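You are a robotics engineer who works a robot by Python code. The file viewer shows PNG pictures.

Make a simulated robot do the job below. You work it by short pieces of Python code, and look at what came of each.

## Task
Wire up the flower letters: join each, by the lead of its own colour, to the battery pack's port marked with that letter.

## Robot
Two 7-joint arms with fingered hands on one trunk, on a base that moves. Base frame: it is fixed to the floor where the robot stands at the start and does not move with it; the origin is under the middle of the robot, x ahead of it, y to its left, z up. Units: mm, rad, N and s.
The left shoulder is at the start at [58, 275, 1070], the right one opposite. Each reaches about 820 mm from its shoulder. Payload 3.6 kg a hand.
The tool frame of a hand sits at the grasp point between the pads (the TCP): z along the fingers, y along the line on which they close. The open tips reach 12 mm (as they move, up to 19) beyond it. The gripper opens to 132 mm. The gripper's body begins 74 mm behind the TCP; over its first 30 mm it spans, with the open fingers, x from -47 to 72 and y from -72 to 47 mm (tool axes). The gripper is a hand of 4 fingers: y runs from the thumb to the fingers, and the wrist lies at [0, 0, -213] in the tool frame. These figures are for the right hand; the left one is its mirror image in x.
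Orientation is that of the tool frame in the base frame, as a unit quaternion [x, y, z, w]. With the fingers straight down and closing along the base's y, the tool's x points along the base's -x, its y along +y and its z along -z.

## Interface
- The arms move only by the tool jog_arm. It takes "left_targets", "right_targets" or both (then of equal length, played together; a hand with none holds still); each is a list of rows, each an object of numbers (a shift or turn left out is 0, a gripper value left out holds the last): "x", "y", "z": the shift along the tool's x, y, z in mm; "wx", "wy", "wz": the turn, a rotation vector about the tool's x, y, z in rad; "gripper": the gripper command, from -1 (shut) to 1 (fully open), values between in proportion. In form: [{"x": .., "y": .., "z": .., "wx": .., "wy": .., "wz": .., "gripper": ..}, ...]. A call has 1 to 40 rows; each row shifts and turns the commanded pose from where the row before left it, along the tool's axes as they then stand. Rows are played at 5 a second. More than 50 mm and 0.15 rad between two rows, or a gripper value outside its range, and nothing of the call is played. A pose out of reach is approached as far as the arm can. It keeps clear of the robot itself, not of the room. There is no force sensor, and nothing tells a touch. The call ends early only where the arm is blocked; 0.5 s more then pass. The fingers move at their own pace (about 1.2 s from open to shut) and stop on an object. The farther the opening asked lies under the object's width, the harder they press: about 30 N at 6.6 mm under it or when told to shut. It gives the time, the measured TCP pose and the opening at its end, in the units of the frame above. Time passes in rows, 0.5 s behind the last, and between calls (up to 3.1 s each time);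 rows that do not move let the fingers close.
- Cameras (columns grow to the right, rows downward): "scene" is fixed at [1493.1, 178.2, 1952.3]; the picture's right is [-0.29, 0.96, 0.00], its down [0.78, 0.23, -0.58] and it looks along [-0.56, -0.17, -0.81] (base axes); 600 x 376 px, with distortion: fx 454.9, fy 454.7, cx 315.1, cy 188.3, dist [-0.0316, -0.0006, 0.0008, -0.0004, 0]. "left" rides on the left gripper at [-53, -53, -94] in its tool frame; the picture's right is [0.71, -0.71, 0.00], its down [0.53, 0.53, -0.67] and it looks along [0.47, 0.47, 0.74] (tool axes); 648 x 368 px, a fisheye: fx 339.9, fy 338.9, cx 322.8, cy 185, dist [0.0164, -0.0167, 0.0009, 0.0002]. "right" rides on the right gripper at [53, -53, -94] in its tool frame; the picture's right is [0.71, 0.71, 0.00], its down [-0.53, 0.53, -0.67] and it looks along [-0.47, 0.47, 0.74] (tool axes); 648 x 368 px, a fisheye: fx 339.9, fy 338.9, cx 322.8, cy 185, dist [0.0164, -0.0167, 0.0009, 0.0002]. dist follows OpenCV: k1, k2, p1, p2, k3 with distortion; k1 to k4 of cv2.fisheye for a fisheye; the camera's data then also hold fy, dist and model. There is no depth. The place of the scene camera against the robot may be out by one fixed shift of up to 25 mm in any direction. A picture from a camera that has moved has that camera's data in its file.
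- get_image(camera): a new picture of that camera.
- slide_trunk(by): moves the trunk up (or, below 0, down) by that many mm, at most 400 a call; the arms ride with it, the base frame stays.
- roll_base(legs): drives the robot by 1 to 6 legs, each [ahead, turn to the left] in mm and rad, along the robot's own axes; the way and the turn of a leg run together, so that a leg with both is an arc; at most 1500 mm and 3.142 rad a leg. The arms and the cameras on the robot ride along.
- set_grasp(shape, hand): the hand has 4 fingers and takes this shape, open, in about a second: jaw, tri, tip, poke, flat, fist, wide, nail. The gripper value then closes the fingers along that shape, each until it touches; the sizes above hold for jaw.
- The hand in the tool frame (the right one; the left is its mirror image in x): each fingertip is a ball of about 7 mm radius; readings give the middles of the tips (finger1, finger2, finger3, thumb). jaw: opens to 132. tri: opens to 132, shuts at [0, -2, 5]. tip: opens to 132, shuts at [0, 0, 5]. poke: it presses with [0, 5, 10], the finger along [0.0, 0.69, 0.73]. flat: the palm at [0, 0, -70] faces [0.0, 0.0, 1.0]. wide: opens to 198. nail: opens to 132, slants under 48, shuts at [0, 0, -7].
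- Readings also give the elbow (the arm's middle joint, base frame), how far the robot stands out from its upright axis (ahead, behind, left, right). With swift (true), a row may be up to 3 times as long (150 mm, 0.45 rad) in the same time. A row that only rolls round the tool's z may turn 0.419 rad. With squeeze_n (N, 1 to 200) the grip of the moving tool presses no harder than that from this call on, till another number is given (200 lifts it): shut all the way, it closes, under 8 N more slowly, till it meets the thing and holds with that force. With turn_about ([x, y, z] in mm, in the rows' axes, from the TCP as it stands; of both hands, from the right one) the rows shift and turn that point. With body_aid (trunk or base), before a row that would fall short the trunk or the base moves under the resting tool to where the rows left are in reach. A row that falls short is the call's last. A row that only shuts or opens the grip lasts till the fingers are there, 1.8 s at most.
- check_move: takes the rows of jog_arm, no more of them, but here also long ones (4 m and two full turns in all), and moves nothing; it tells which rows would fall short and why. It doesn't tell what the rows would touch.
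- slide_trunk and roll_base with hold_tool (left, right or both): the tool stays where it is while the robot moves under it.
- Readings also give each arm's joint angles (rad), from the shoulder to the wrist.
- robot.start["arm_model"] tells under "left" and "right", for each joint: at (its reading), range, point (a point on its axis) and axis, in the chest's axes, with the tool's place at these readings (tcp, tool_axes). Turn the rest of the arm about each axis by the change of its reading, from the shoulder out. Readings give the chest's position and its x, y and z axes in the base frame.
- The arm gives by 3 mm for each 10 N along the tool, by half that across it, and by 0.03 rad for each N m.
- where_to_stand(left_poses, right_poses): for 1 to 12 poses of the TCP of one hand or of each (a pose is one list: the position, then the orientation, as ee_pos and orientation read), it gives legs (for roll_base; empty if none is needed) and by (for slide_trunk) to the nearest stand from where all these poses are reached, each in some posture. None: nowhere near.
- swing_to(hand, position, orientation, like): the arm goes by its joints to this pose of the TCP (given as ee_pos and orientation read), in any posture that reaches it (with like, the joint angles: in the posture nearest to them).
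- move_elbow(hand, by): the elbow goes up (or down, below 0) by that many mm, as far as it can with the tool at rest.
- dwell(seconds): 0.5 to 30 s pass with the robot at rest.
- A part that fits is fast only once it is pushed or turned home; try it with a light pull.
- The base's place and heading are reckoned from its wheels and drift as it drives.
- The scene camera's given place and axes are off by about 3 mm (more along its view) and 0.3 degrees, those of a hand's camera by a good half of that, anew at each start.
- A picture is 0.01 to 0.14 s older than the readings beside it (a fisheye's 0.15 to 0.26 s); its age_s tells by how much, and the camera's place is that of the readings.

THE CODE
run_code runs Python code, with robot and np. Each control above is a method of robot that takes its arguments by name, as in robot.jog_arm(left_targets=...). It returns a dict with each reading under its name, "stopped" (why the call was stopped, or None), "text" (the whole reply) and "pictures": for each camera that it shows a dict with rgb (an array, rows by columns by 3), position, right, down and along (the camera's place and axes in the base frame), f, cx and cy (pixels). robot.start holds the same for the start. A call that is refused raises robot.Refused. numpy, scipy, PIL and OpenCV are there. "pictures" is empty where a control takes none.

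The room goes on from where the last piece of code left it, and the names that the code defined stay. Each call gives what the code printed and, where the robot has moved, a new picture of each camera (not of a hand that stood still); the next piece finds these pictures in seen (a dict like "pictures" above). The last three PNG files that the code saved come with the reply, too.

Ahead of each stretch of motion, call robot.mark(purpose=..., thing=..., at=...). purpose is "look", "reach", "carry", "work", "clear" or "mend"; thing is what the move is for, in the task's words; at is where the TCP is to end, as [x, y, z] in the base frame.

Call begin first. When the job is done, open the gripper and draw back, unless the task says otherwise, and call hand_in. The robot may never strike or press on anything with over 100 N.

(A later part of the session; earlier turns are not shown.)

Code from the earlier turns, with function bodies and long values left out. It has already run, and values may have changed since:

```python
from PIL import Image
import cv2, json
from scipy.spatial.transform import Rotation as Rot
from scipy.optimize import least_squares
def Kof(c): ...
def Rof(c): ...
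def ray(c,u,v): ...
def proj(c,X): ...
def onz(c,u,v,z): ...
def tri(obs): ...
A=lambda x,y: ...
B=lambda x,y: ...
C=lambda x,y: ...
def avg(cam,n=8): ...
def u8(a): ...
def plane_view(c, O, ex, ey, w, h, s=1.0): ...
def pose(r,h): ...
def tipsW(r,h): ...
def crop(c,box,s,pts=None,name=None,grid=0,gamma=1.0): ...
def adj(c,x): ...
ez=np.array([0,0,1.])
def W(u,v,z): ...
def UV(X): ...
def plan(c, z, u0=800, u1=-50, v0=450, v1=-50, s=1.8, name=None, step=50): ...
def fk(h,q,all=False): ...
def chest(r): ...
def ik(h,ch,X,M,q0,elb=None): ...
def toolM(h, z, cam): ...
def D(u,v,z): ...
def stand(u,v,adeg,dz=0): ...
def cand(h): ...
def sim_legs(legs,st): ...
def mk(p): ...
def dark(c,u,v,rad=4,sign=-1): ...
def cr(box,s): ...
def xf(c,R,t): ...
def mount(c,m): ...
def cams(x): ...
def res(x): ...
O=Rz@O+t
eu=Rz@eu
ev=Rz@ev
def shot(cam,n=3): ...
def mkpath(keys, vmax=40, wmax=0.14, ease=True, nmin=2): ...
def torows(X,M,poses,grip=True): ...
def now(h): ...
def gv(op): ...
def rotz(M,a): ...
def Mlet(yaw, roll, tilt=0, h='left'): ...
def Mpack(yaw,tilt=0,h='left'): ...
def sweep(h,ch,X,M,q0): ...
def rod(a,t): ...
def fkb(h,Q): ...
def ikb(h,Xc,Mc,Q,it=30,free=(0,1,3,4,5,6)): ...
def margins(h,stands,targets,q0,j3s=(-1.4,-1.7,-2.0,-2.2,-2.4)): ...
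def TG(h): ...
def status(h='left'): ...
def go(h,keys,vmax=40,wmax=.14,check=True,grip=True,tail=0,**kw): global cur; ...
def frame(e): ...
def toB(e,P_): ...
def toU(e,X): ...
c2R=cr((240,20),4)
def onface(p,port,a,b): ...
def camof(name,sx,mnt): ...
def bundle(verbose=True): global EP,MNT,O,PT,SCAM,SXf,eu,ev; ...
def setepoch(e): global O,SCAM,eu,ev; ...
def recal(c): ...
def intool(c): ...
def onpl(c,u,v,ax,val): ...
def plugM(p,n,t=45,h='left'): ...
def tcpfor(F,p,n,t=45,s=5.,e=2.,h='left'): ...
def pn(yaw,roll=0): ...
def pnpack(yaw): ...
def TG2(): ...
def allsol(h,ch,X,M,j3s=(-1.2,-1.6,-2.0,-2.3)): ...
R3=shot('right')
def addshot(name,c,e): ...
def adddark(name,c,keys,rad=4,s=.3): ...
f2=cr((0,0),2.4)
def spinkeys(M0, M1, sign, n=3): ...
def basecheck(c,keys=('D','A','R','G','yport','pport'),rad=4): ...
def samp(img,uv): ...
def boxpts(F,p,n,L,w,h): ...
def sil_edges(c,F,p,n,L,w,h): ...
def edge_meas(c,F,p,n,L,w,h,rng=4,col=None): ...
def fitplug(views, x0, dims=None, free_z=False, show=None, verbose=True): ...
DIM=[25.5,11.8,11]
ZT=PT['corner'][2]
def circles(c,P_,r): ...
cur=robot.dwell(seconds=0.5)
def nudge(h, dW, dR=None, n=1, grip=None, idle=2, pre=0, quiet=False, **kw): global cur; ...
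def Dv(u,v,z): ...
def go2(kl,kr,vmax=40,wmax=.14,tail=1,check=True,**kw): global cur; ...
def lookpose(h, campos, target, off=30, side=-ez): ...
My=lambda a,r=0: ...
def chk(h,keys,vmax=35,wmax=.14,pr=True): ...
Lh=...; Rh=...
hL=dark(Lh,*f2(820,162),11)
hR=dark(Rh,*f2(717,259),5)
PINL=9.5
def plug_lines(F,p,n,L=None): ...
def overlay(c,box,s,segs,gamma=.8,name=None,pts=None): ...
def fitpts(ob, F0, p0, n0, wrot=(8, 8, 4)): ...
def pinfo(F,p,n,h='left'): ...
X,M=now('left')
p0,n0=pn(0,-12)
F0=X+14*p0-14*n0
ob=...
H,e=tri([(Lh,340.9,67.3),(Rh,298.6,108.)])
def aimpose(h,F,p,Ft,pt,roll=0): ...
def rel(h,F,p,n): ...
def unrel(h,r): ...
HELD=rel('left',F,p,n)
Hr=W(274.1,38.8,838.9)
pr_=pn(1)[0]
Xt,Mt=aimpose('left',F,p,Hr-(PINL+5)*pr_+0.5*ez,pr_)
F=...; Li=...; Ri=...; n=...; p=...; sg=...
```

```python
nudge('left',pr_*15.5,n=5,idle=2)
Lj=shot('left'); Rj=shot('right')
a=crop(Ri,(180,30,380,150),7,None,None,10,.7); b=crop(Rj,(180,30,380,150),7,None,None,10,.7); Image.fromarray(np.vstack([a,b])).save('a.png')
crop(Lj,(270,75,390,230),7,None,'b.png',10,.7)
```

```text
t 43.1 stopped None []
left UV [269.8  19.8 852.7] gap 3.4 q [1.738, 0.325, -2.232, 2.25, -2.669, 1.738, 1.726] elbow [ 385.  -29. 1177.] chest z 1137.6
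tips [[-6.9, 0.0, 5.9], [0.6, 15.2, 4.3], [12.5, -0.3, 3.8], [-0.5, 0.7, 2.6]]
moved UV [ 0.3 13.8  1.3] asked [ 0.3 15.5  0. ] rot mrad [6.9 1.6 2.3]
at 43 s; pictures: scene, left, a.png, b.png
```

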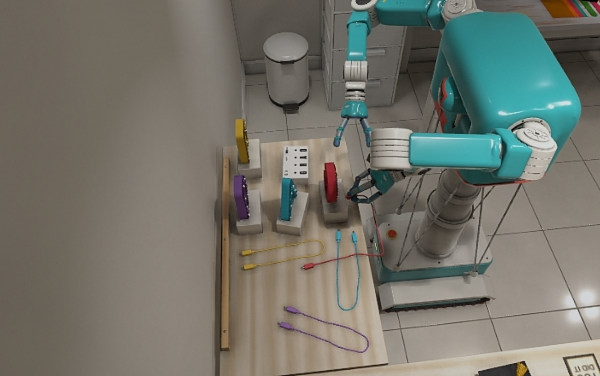

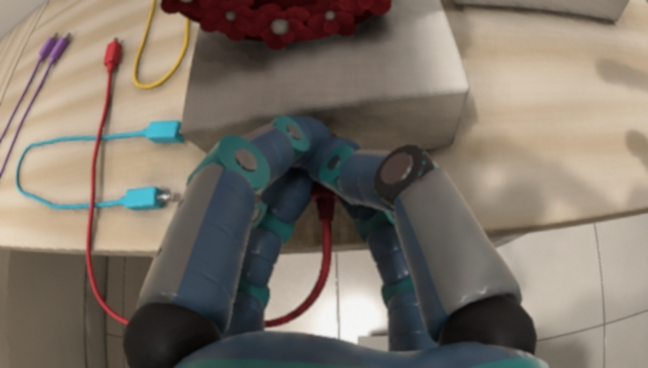

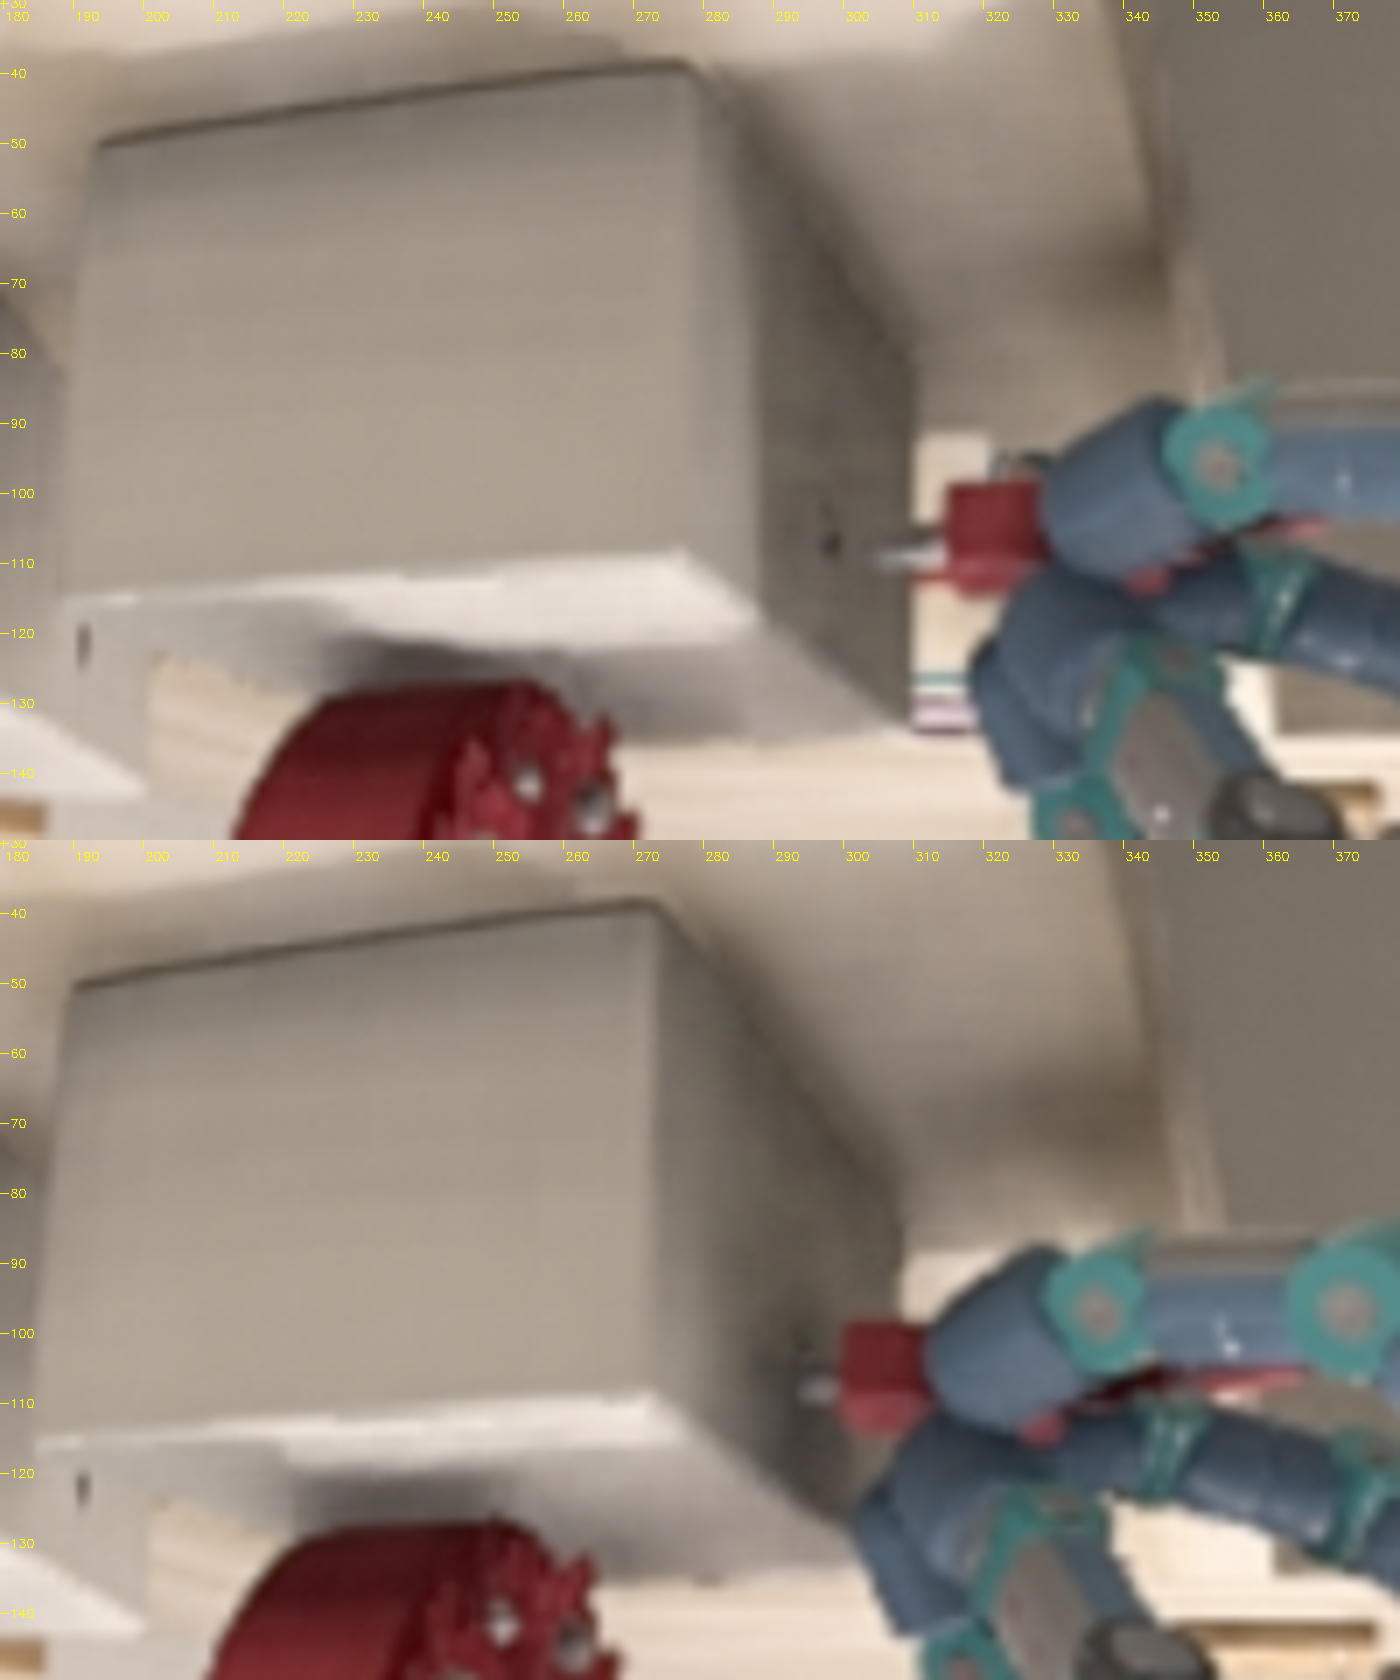

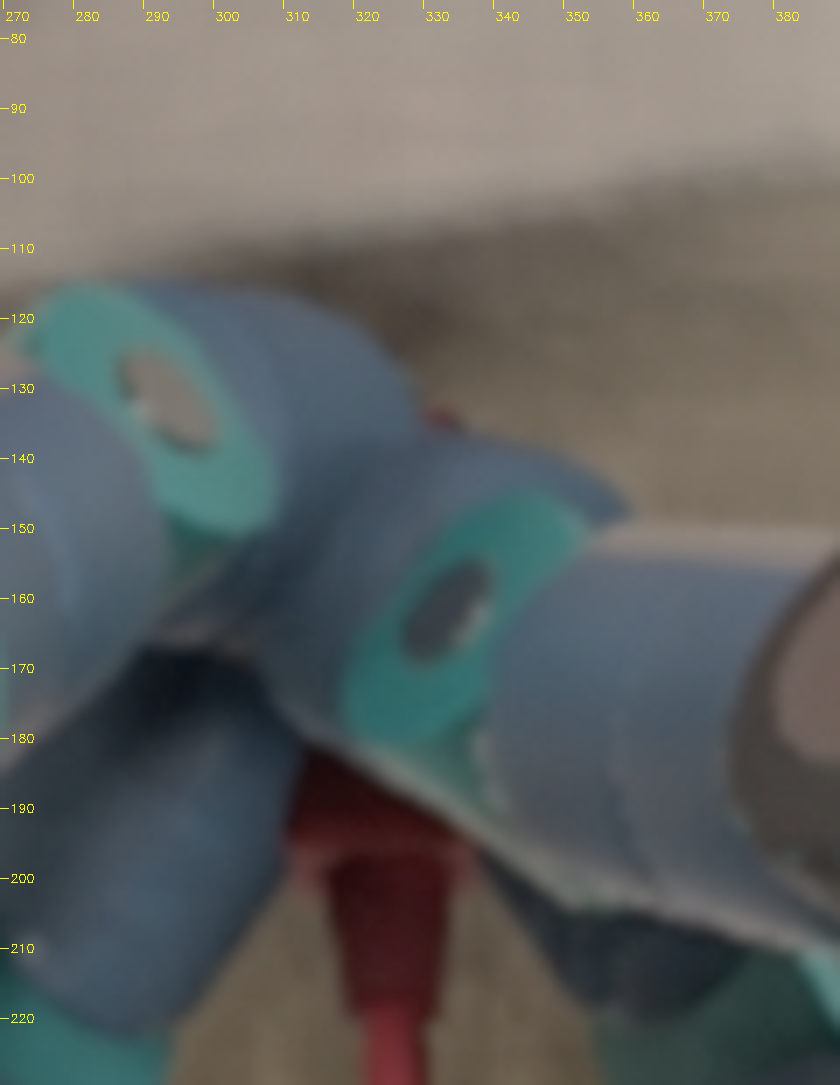

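```python
crop(Rj,(170,110,290,300),6,None,'a.png',10,.8)
crop(recal(R3),(420,150,490,240),10,None,'b.png',10,.8)
def onu(c,px,py,u):
    o,d=ray(c,px,py); return UV(o+d*(u-UV(o)[0])/(d@eu))
def onv(c,px,py,v):
    o,d=ray(c,px,py); return UV(o+d*(v-UV(o)[1])/(d@ev))
for u in (250,262,274): print(u,onu(Rj,232,280.5,u),onu(Rj,251,282,u))
Sj=shot('scene'); crop(Sj,(310,150,370,230),12,None,'c.png',10,.8)
```

```text
250 [250.   88.6 981.7] [250.   71.9 981.5]
262 [262.   94.  985.5] [262.   76.5 985.3]
274 [274.   99.3 989.4] [274.   81.1 989.2]
at 43 s; pictures: a.png, b.png, c.png
```

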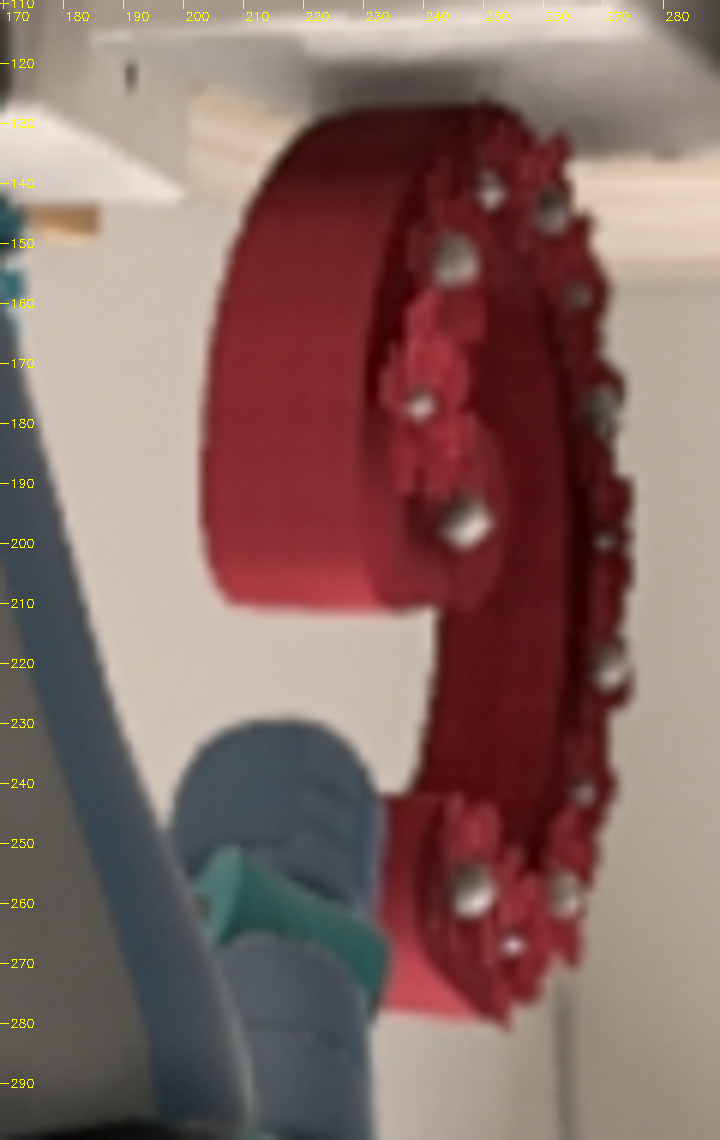

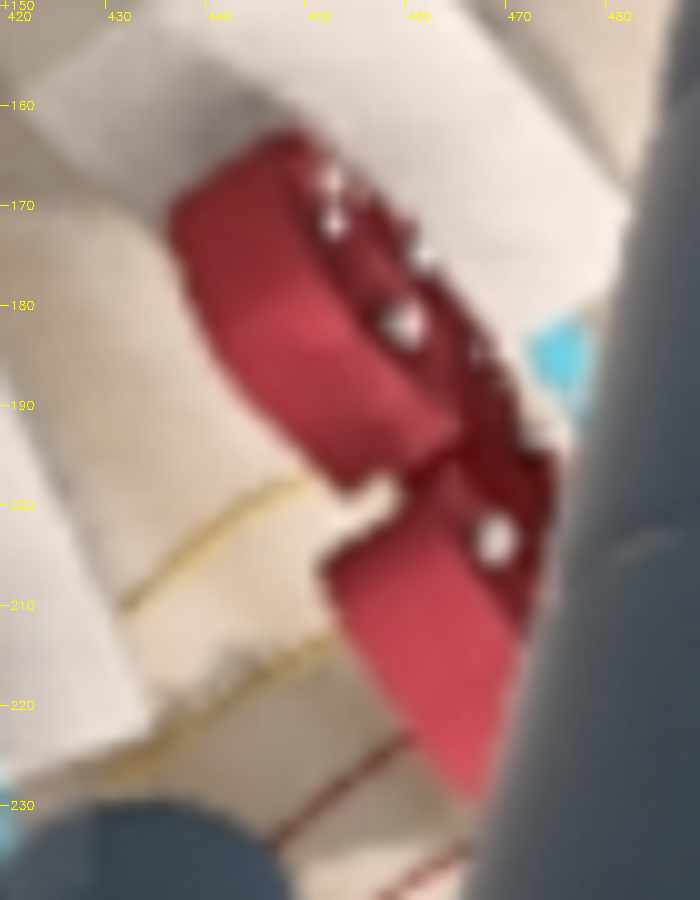

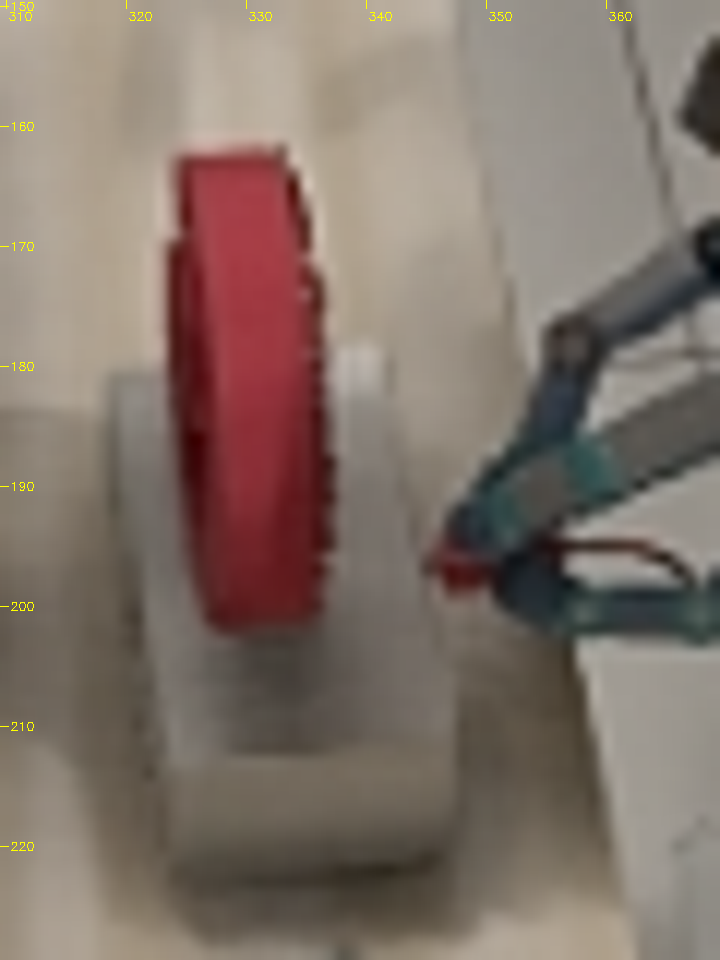

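```python
for z in (972,978,984): print(z,UV(onz(Sj,324.2,162.4,z)),UV(onz(Sj,332.5,162.1,z)),UV(onz(Sj,326.3,172,z)),UV(onz(Sj,334,172,z)))
R3c=recal(R3); q=cr((420,150),10)
print(tri([(R3c,*q(318,572)),(Sj,324.2,163.5)]), UV(tri([(R3c,*q(318,572)),(Sj,324.2,163.5)])[0]))
print('hook front corner',onv(Rj,238,241.5,76),onv(Rj,229.5,208,76),'top',onv(Rj,250,279.7,76),'base',onv(Rj,249,127,76),onv(Rj,225,128,98))
print('yellow top',UV(tri([(recal(R3),*c2R(194,966)),(Sj,*B(128,215))])[0]),UV(tri([(recal(R3),*c2R(240,940)),(Sj,*B(185,212))])[0]))
print('cyan apex',[UV(onz(Sj,*B(*p),982)) for p in [(502,543),(565,543),(497,590),(560,590)]])
```

```text
972 [245.9 100.6 972. ] [247.2  78.1 972. ] [279.2  98.9 972. ] [281.4  78.5 972. ]
978 [250.7 101.3 978. ] [252.1  78.9 978. ] [283.8  99.6 978. ] [286.   79.3 978. ]
984 [255.5 102.  984. ] [256.9  79.7 984. ] [288.5 100.3 984. ] [290.6  80.1 984. ]
(array([732.1, -24.7, 959.1]), [1.4, 1.4]) [239.7  98.4 959.1]
hook front corner [236.1  76.  946. ] [221.8  76.  919.6] top [258.7  76.  982.3] base [259.6  76.  856.4] [260.3  98.  856. ]
yellow top [130.6 340.2 980.7] [133.  318.1 979.8]
cyan apex [array([292.5, 216.7, 982. ]), array([294.7, 196.2, 982. ]), array([311.4, 219.5, 982. ]), array([313.6, 199.2, 982. ])]
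at 43 s; pictures: none, as the robot has not moved
```

```python
def pressM(head,tilt):
    a,t=np.radians([head,tilt]); f=D(np.sin(a),np.cos(a),0); return toolM('right',f*np.sin(t)-ez*np.cos(t),-f)
MP=pressM(72,30); X0r,M0r=now('right'); sk=spinkeys(M0r,MP,0)
robot.mark(purpose='reach',thing='the red G, to steady it',at=list(W(275,89,993)))
ok=go2(None,[(W(150,25,990),sk(.6),-.3),(W(245,80,1025),MP,-1),(W(275,89,1010),MP,-1)],vmax=35,tail=1)
Rk=shot('right'); Sk=shot('scene'); T=tipsW(cur,'right'); print(UV(T))
crop(Rk,(0,0,648,368),2.2,proj(Rk,[W(274,78,983),W(274,100,983),W(260,78,981),W(260,100,981)]),'a.png',50); crop(Sk,(295,120,385,230),9,proj(Sk,T),'b.png',10,.8)
```

```text
t 45.8 stopped None []
right UV [ 276.2   88.5 1010. ] gap 34.2 q [1.646, 0.274, -1.192, 1.306, -1.602, 1.127, 2.442] elbow [-100.  -42. 1170.] chest z 1139.1
tips [[20.2, 0.3, 5.3], [0.4, 20.9, 5.1], [-19.6, -0.3, 5.0], [0.0, -27.5, 5.0]]
rows 11 err UV [ 1.2 -0.5  0. ] rot mrad [ 0.2 -3.6 -3. ]
[[ 271.7   71.8  998.3]
 [ 295.3   78.9 1012.9]
 [ 285.5  106.4 1012.5]
 [ 256.6  102.6  995.9]]
at 47 s; pictures: scene, right, a.png, b.png
```

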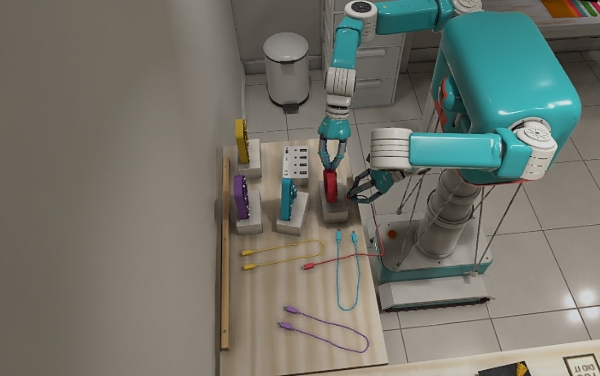

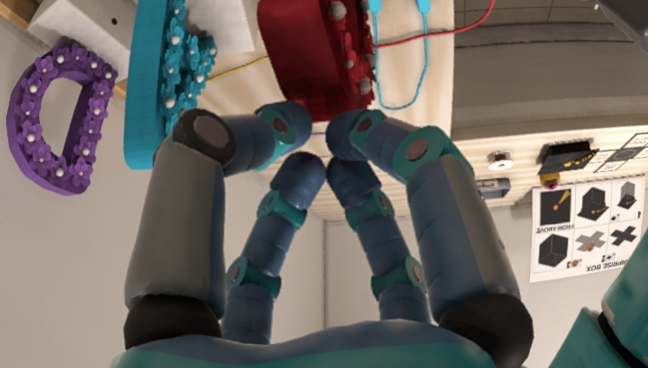

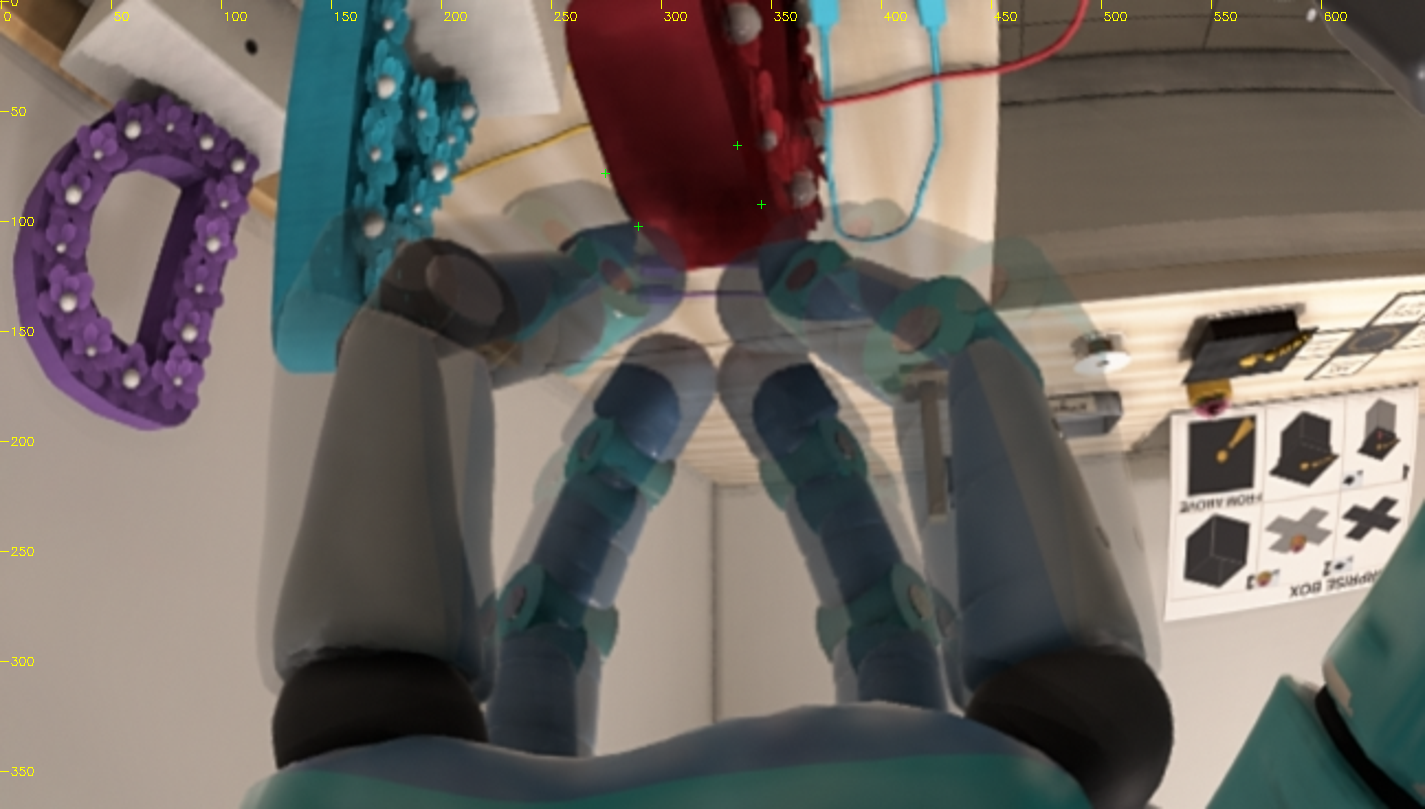

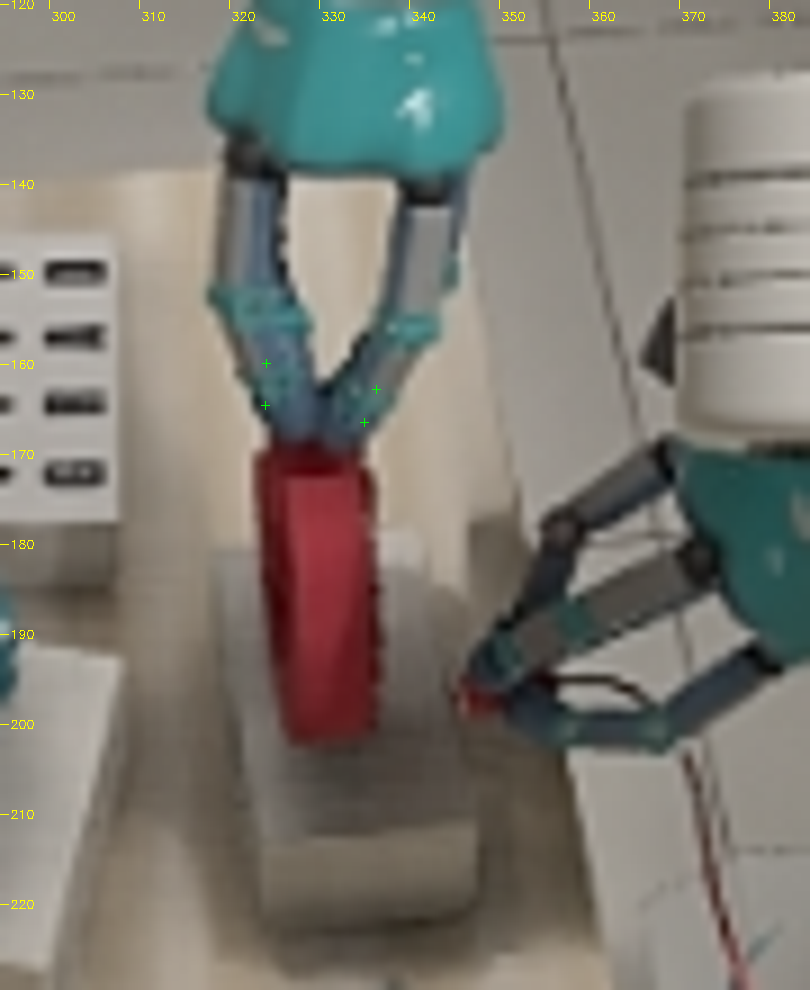

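```python
robot.mark(purpose='work',thing='the red G, to steady it',at=list(W(275,89,993)))
nudge('right',Dv(-1,0,-17),n=4,idle=1); print(UV(tipsW(cur,'right')))
robot.mark(purpose='work',thing='the red lead\'s first plug, pushed home in the red G',at=list(now('left')[0]+7*pr_))
nudge('left',pr_*7-0.8*ez,n=3,idle=2); status('right')
Lk=shot('left'); Sk=shot('scene')
a=crop(Lj,(170,40,490,230),3.6,None,None,10,.7); b=crop(Lk,(170,40,490,230),3.6,None,None,10,.7); Image.fromarray(np.vstack([a,b])).save('a.png')
a=crop(Sj,(310,150,370,230),11,None,None,10,.8); b=crop(Sk,(310,150,370,230),11,None,None,10,.8); Image.fromarray(np.hstack([a,b])).save('b.png')
```

```text
t 48.2 stopped None []
right UV [274.4  86.9 998. ] gap 0.0 q [1.625, 0.274, -1.204, 1.318, -1.62, 1.105, 2.445] elbow [-101.  -44. 1163.] chest z 1137.8
tips [[4.6, -0.3, 4.8], [0.5, 5.5, 6.1], [-5.0, 0.4, 6.5], [0.2, -4.9, 3.8]]
moved UV [ -1.8  -1.6 -12. ] asked [ -1.  -0. -17.] rot mrad [ 3.6 -7.9  0.1]
[[274.9  83.9 992.1]
 [281.6  84.8 994.6]
 [279.7  92.1 994.3]
 [272.3  89.7 992.9]]
t 49.7 stopped None []
left UV [269.4  25.3 852.6] gap 3.1 q [1.737, 0.33, -2.238, 2.227, -2.677, 1.714, 1.716] elbow [ 388.  -31. 1180.] chest z 1137.7
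tips [[-6.9, 0.0, 5.9], [0.6, 15.2, 4.3], [12.5, -0.3, 3.8], [-0.5, 0.7, 2.6]]
moved UV [-2.3  5.4 -1.3] asked [ 0.1  7.  -0.8] rot mrad [ 3.6  1.2 -1.2]
t 49.7 stopped None []
right UV [276.1  87.5 998.9] gap 0.0 q [1.625, 0.274, -1.206, 1.316, -1.621, 1.105, 2.445] elbow [-101.  -44. 1163.] chest z 1137.7
tips [[4.6, -0.3, 4.8], [0.5, 5.5, 6.1], [-5.0, 0.4, 6.5], [0.2, -4.9, 3.8]]
at 50 s; pictures: scene, right, left, a.png, b.png
```

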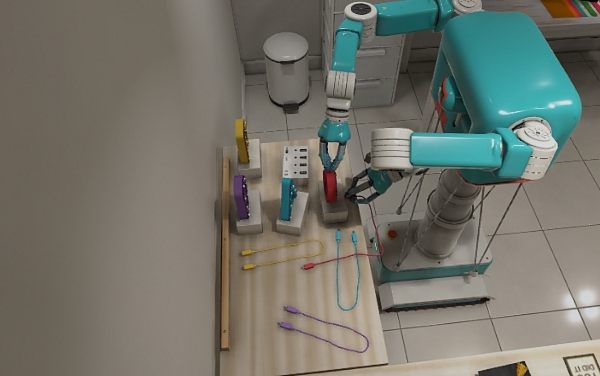

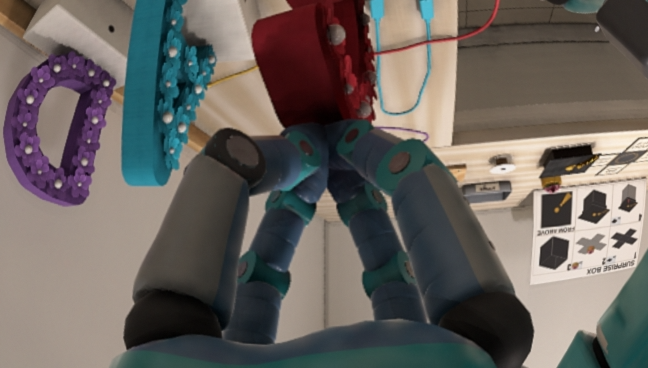

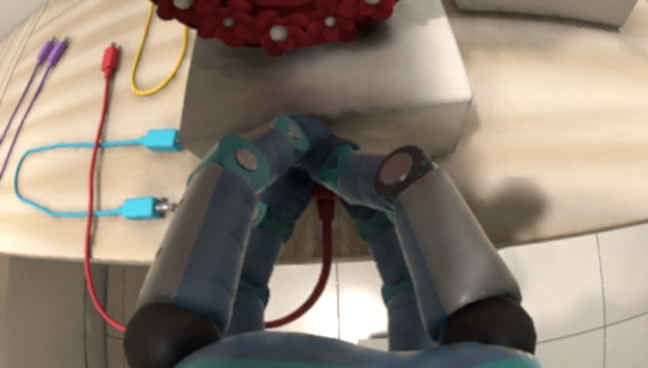

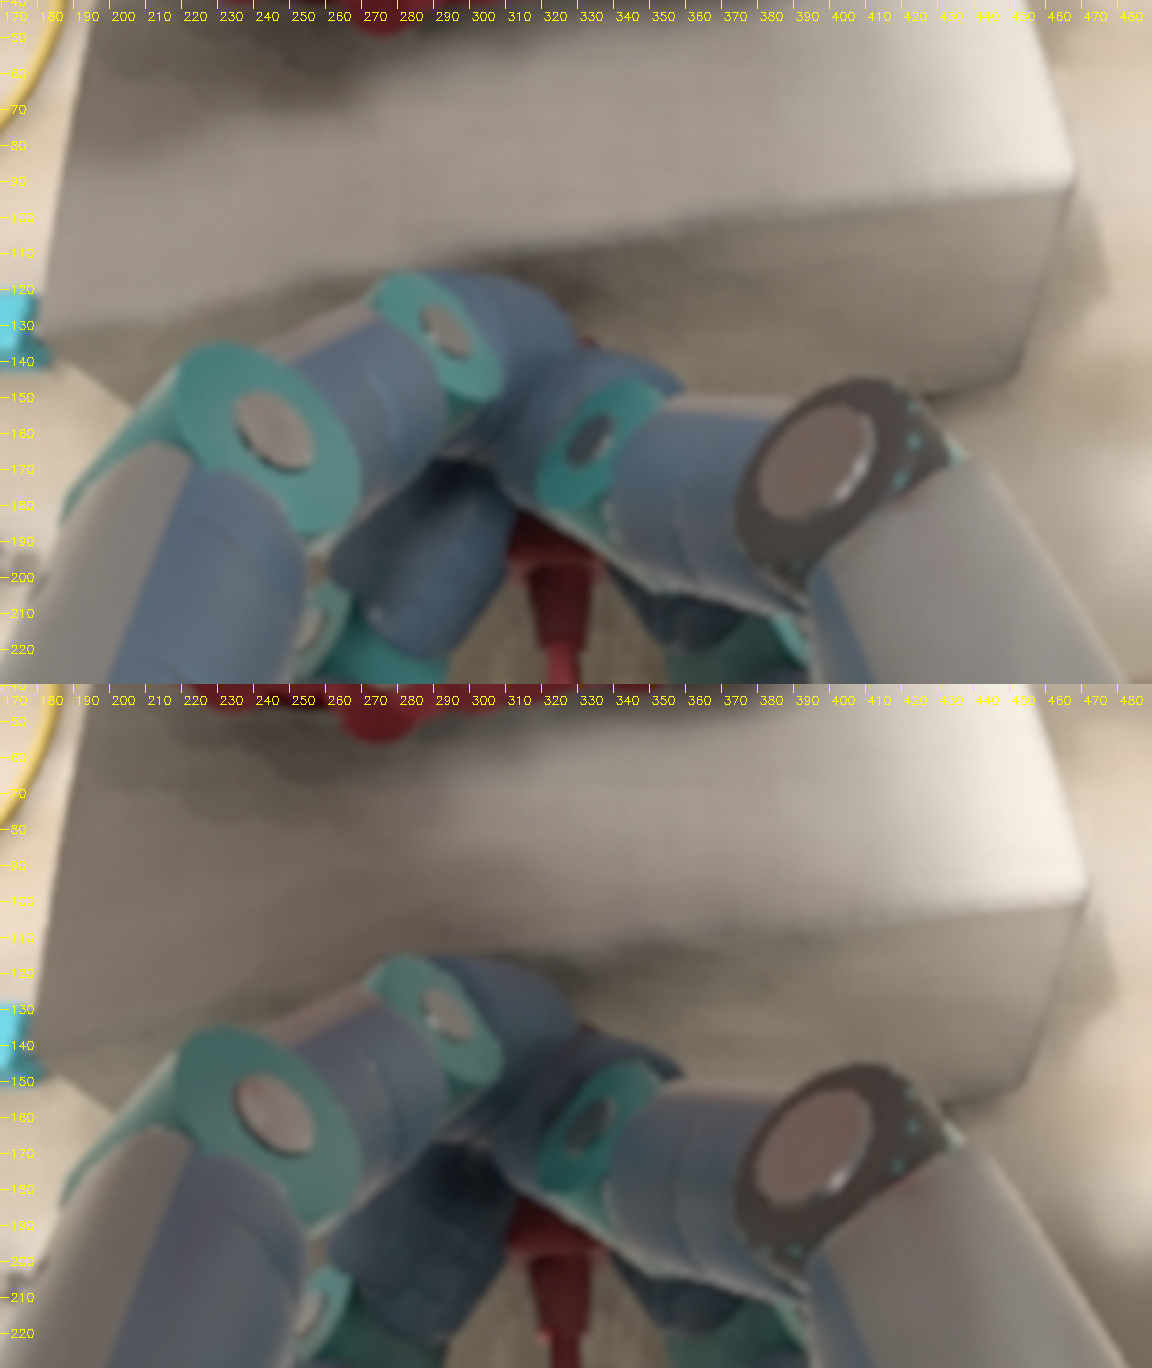

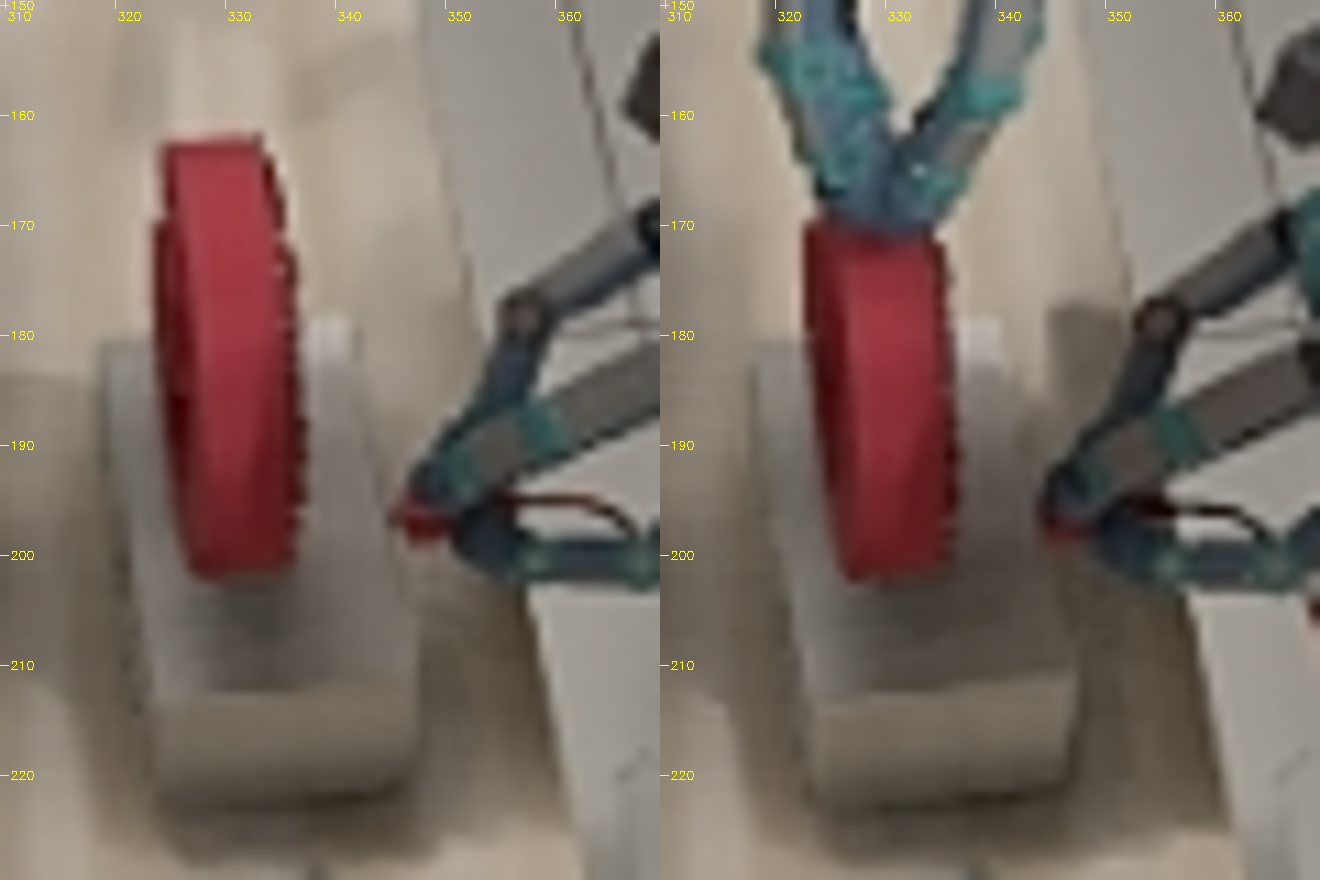

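```python
nudge('left',pr_*3,n=2,idle=2); status('right')
Ll=shot('left'); Sl=shot('scene')
def prof(c,x,y0,y1,w=3):
    g=c['rgb'][y0:y1,x-w:x+w+1].astype(float).mean((1,2)); d=np.abs(np.gradient(g)); m=np.argmax(d); s=slice(max(m-3,0),m+4); return y0+(d[s]@np.arange(len(d))[s])/d[s].sum()
for c in (Li,Lj,Lk,Ll): print([round(prof(c,x,60,125 if c is not Li else 100),1) for x in (400,430,450)], round(prof(c,326,210,225,1),1))
a=crop(Lk,(250,80,490,230),4.6,None,None,10,.6); b=crop(Ll,(250,80,490,230),4.6,None,None,10,.6); Image.fromarray(np.vstack([a,b])).save('a.png')
a=crop(Sk,(310,150,370,230),11,None,None,10,.8); b=crop(Sl,(310,150,370,230),11,None,None,10,.8); Image.fromarray(np.hstack([a,b])).save('b.png')
```

```text
t 51.0 stopped None []
left UV [270.5  26.5 851.4] gap 3.1 q [1.738, 0.335, -2.239, 2.224, -2.679, 1.703, 1.712] elbow [ 390.  -27. 1182.] chest z 1137.7
tips [[-6.9, 0.0, 5.9], [0.6, 15.2, 4.3], [12.5, -0.3, 3.8], [-0.5, 0.7, 2.6]]
moved UV [ 1.1  1.2 -1.2] asked [0.1 3.  0. ] rot mrad [ 1.7 -0.5  0.7]
t 51.0 stopped None []
right UV [276.1  87.9 998.9] gap 0.0 q [1.625, 0.274, -1.206, 1.314, -1.621, 1.103, 2.443] elbow [-101.  -44. 1163.] chest z 1137.7
tips [[4.6, -0.3, 4.8], [0.5, 5.5, 6.1], [-5.0, 0.4, 6.5], [0.2, -4.9, 3.8]]
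[np.float64(74.4), np.float64(71.4), np.float64(69.5)] 216.2
[np.float64(95.4), np.float64(94.4), np.float64(92.4)] 218.8
[np.float64(106.8), np.float64(101.3), np.float64(101.3)] 221.2
[np.float64(106.6), np.float64(105.5), np.float64(103.5)] 220.7
at 51 s; pictures: scene, a.png, b.png
```

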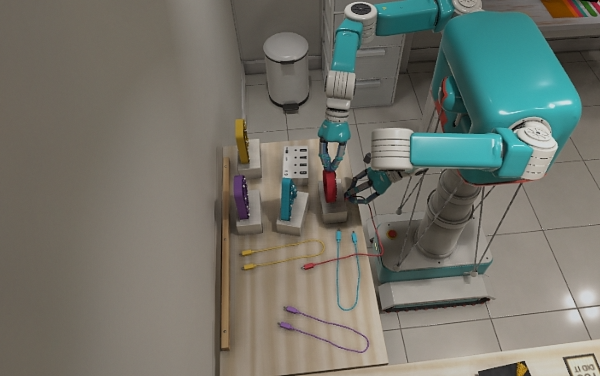

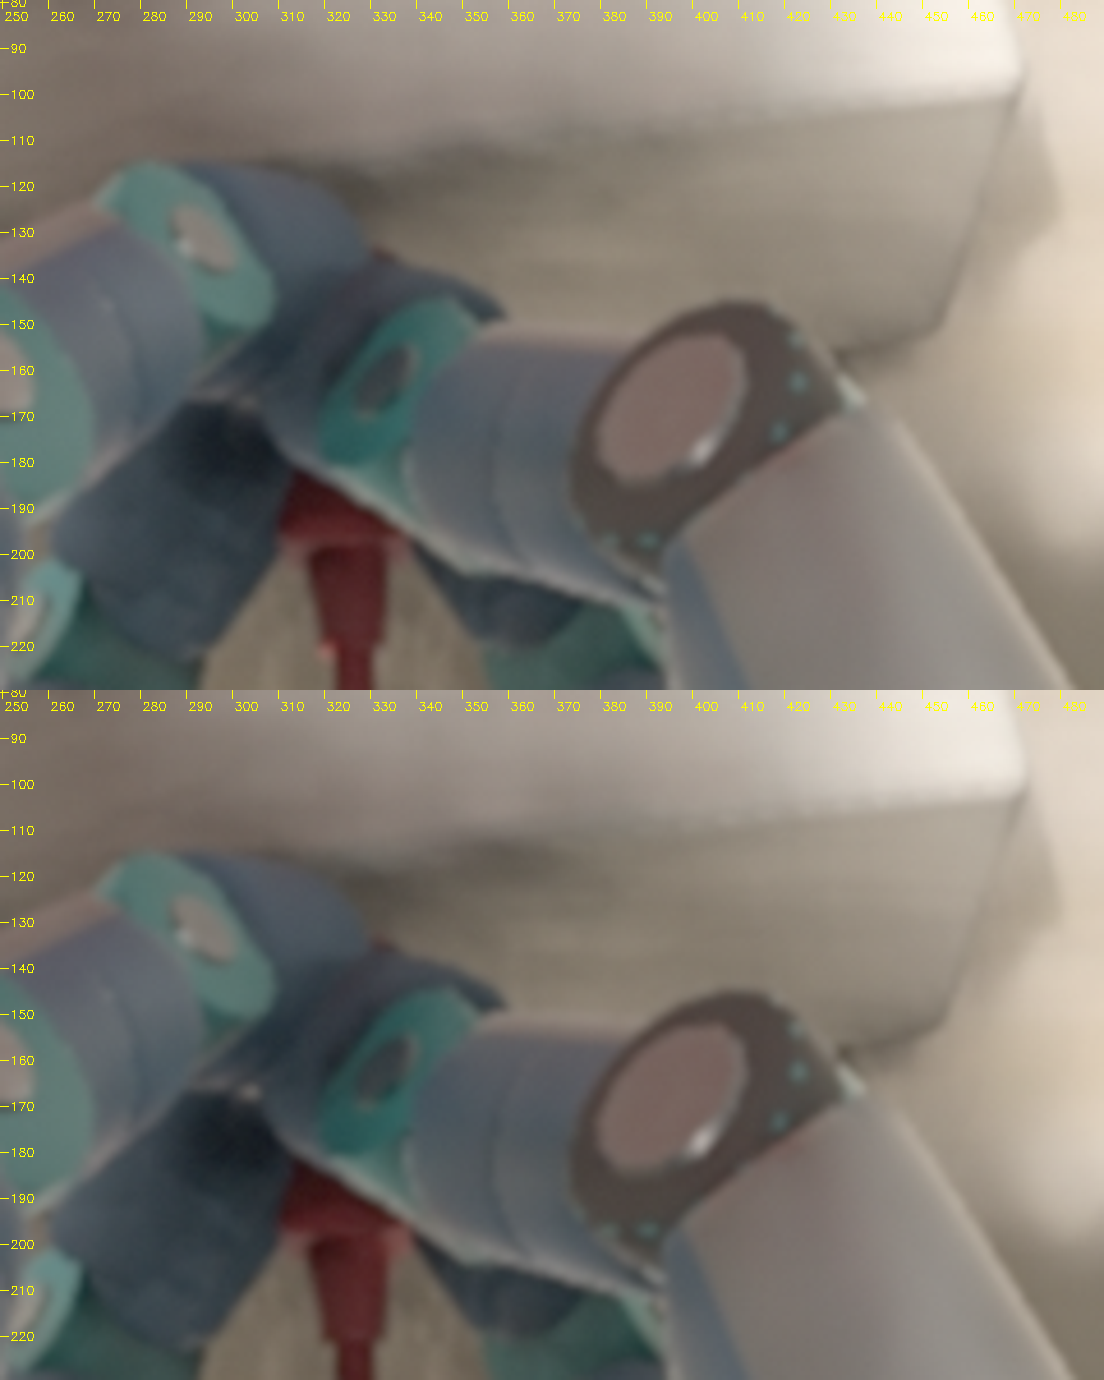

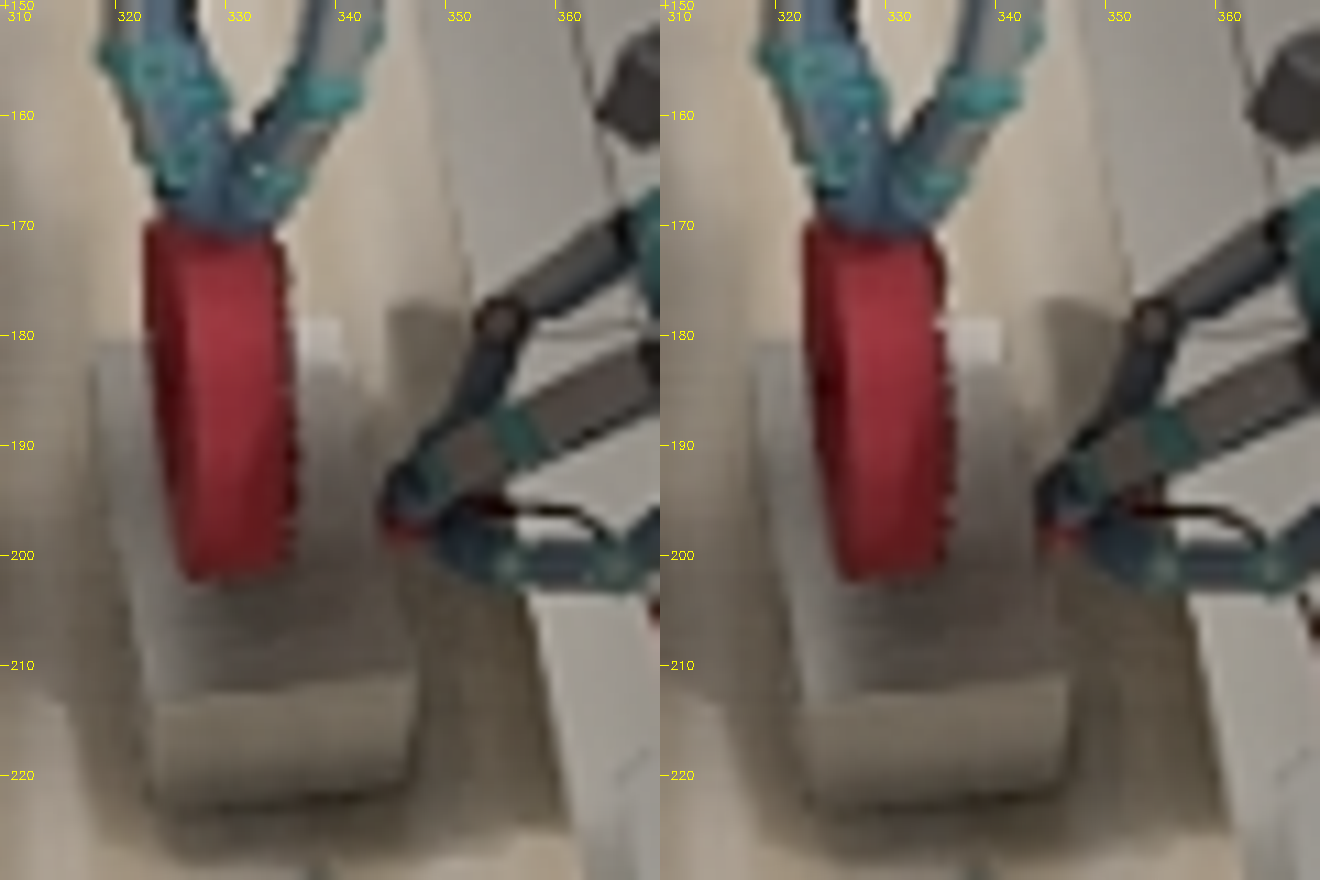

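```python
nudge('left',-pr_*4,n=2,idle=0)
XR2,MR2=lookpose('right',W(45,0,925),W(274,35,840),off=24); print(UV(XR2))
X0r,M0r=now('right'); sk=spinkeys(M0r,MR2,0)
robot.mark(purpose='clear',thing='the red G',at=list(XR2))
go2(None,[(W(268,86,1018),M0r,-1),(W(205,50,1005),sk(.5),-.6),(XR2,MR2,gv(60))],vmax=35,tail=2)
Rl=shot('right'); Lm=shot('left'); pp=proj(Rl,W(274,42,839))[0].astype(int); print(pp)
crop(Rl,(pp[0]-50,pp[1]-35,pp[0]+60,pp[1]+35),12,None,'a.png',10,.7)
print([round(prof(Lm,x,60,125),1) for x in (400,430,450)], round(prof(Lm,326,210,225,1),1))
```

```text
t 51.9 stopped None []
left UV [270.5  26.3 851.5] gap 3.1 q [1.735, 0.333, -2.239, 2.225, -2.681, 1.712, 1.714] elbow [ 387.  -29. 1180.] chest z 1137.7
tips [[-6.9, 0.0, 5.9], [0.6, 15.2, 4.3], [12.5, -0.3, 3.8], [-0.5, 0.7, 2.6]]
moved UV [-0.  -0.2  0.1] asked [-0.1 -4.   0. ] rot mrad [-3.5  0.3  3.4]
[163.3  18.1 913.3]
t 54.4 stopped None []
right UV [159.9  18.4 909.1] gap 59.3 q [1.192, 0.712, -1.23, 1.934, -1.817, 0.761, 2.339] elbow [-266.  -80. 1073.] chest z 1136.2
tips [[37.3, 0.1, 4.9], [-0.3, 37.7, 4.5], [-36.9, 0.0, 5.0], [-0.2, -36.1, 5.1]]
rows 10 err UV [-3.3  0.3 -4.2] rot mrad [-2.1  9.5 -0.8]
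[313  86]
[np.float64(106.5), np.float64(106.3), np.float64(103.7)] 222.6
at 54 s; pictures: scene, right, a.png
```

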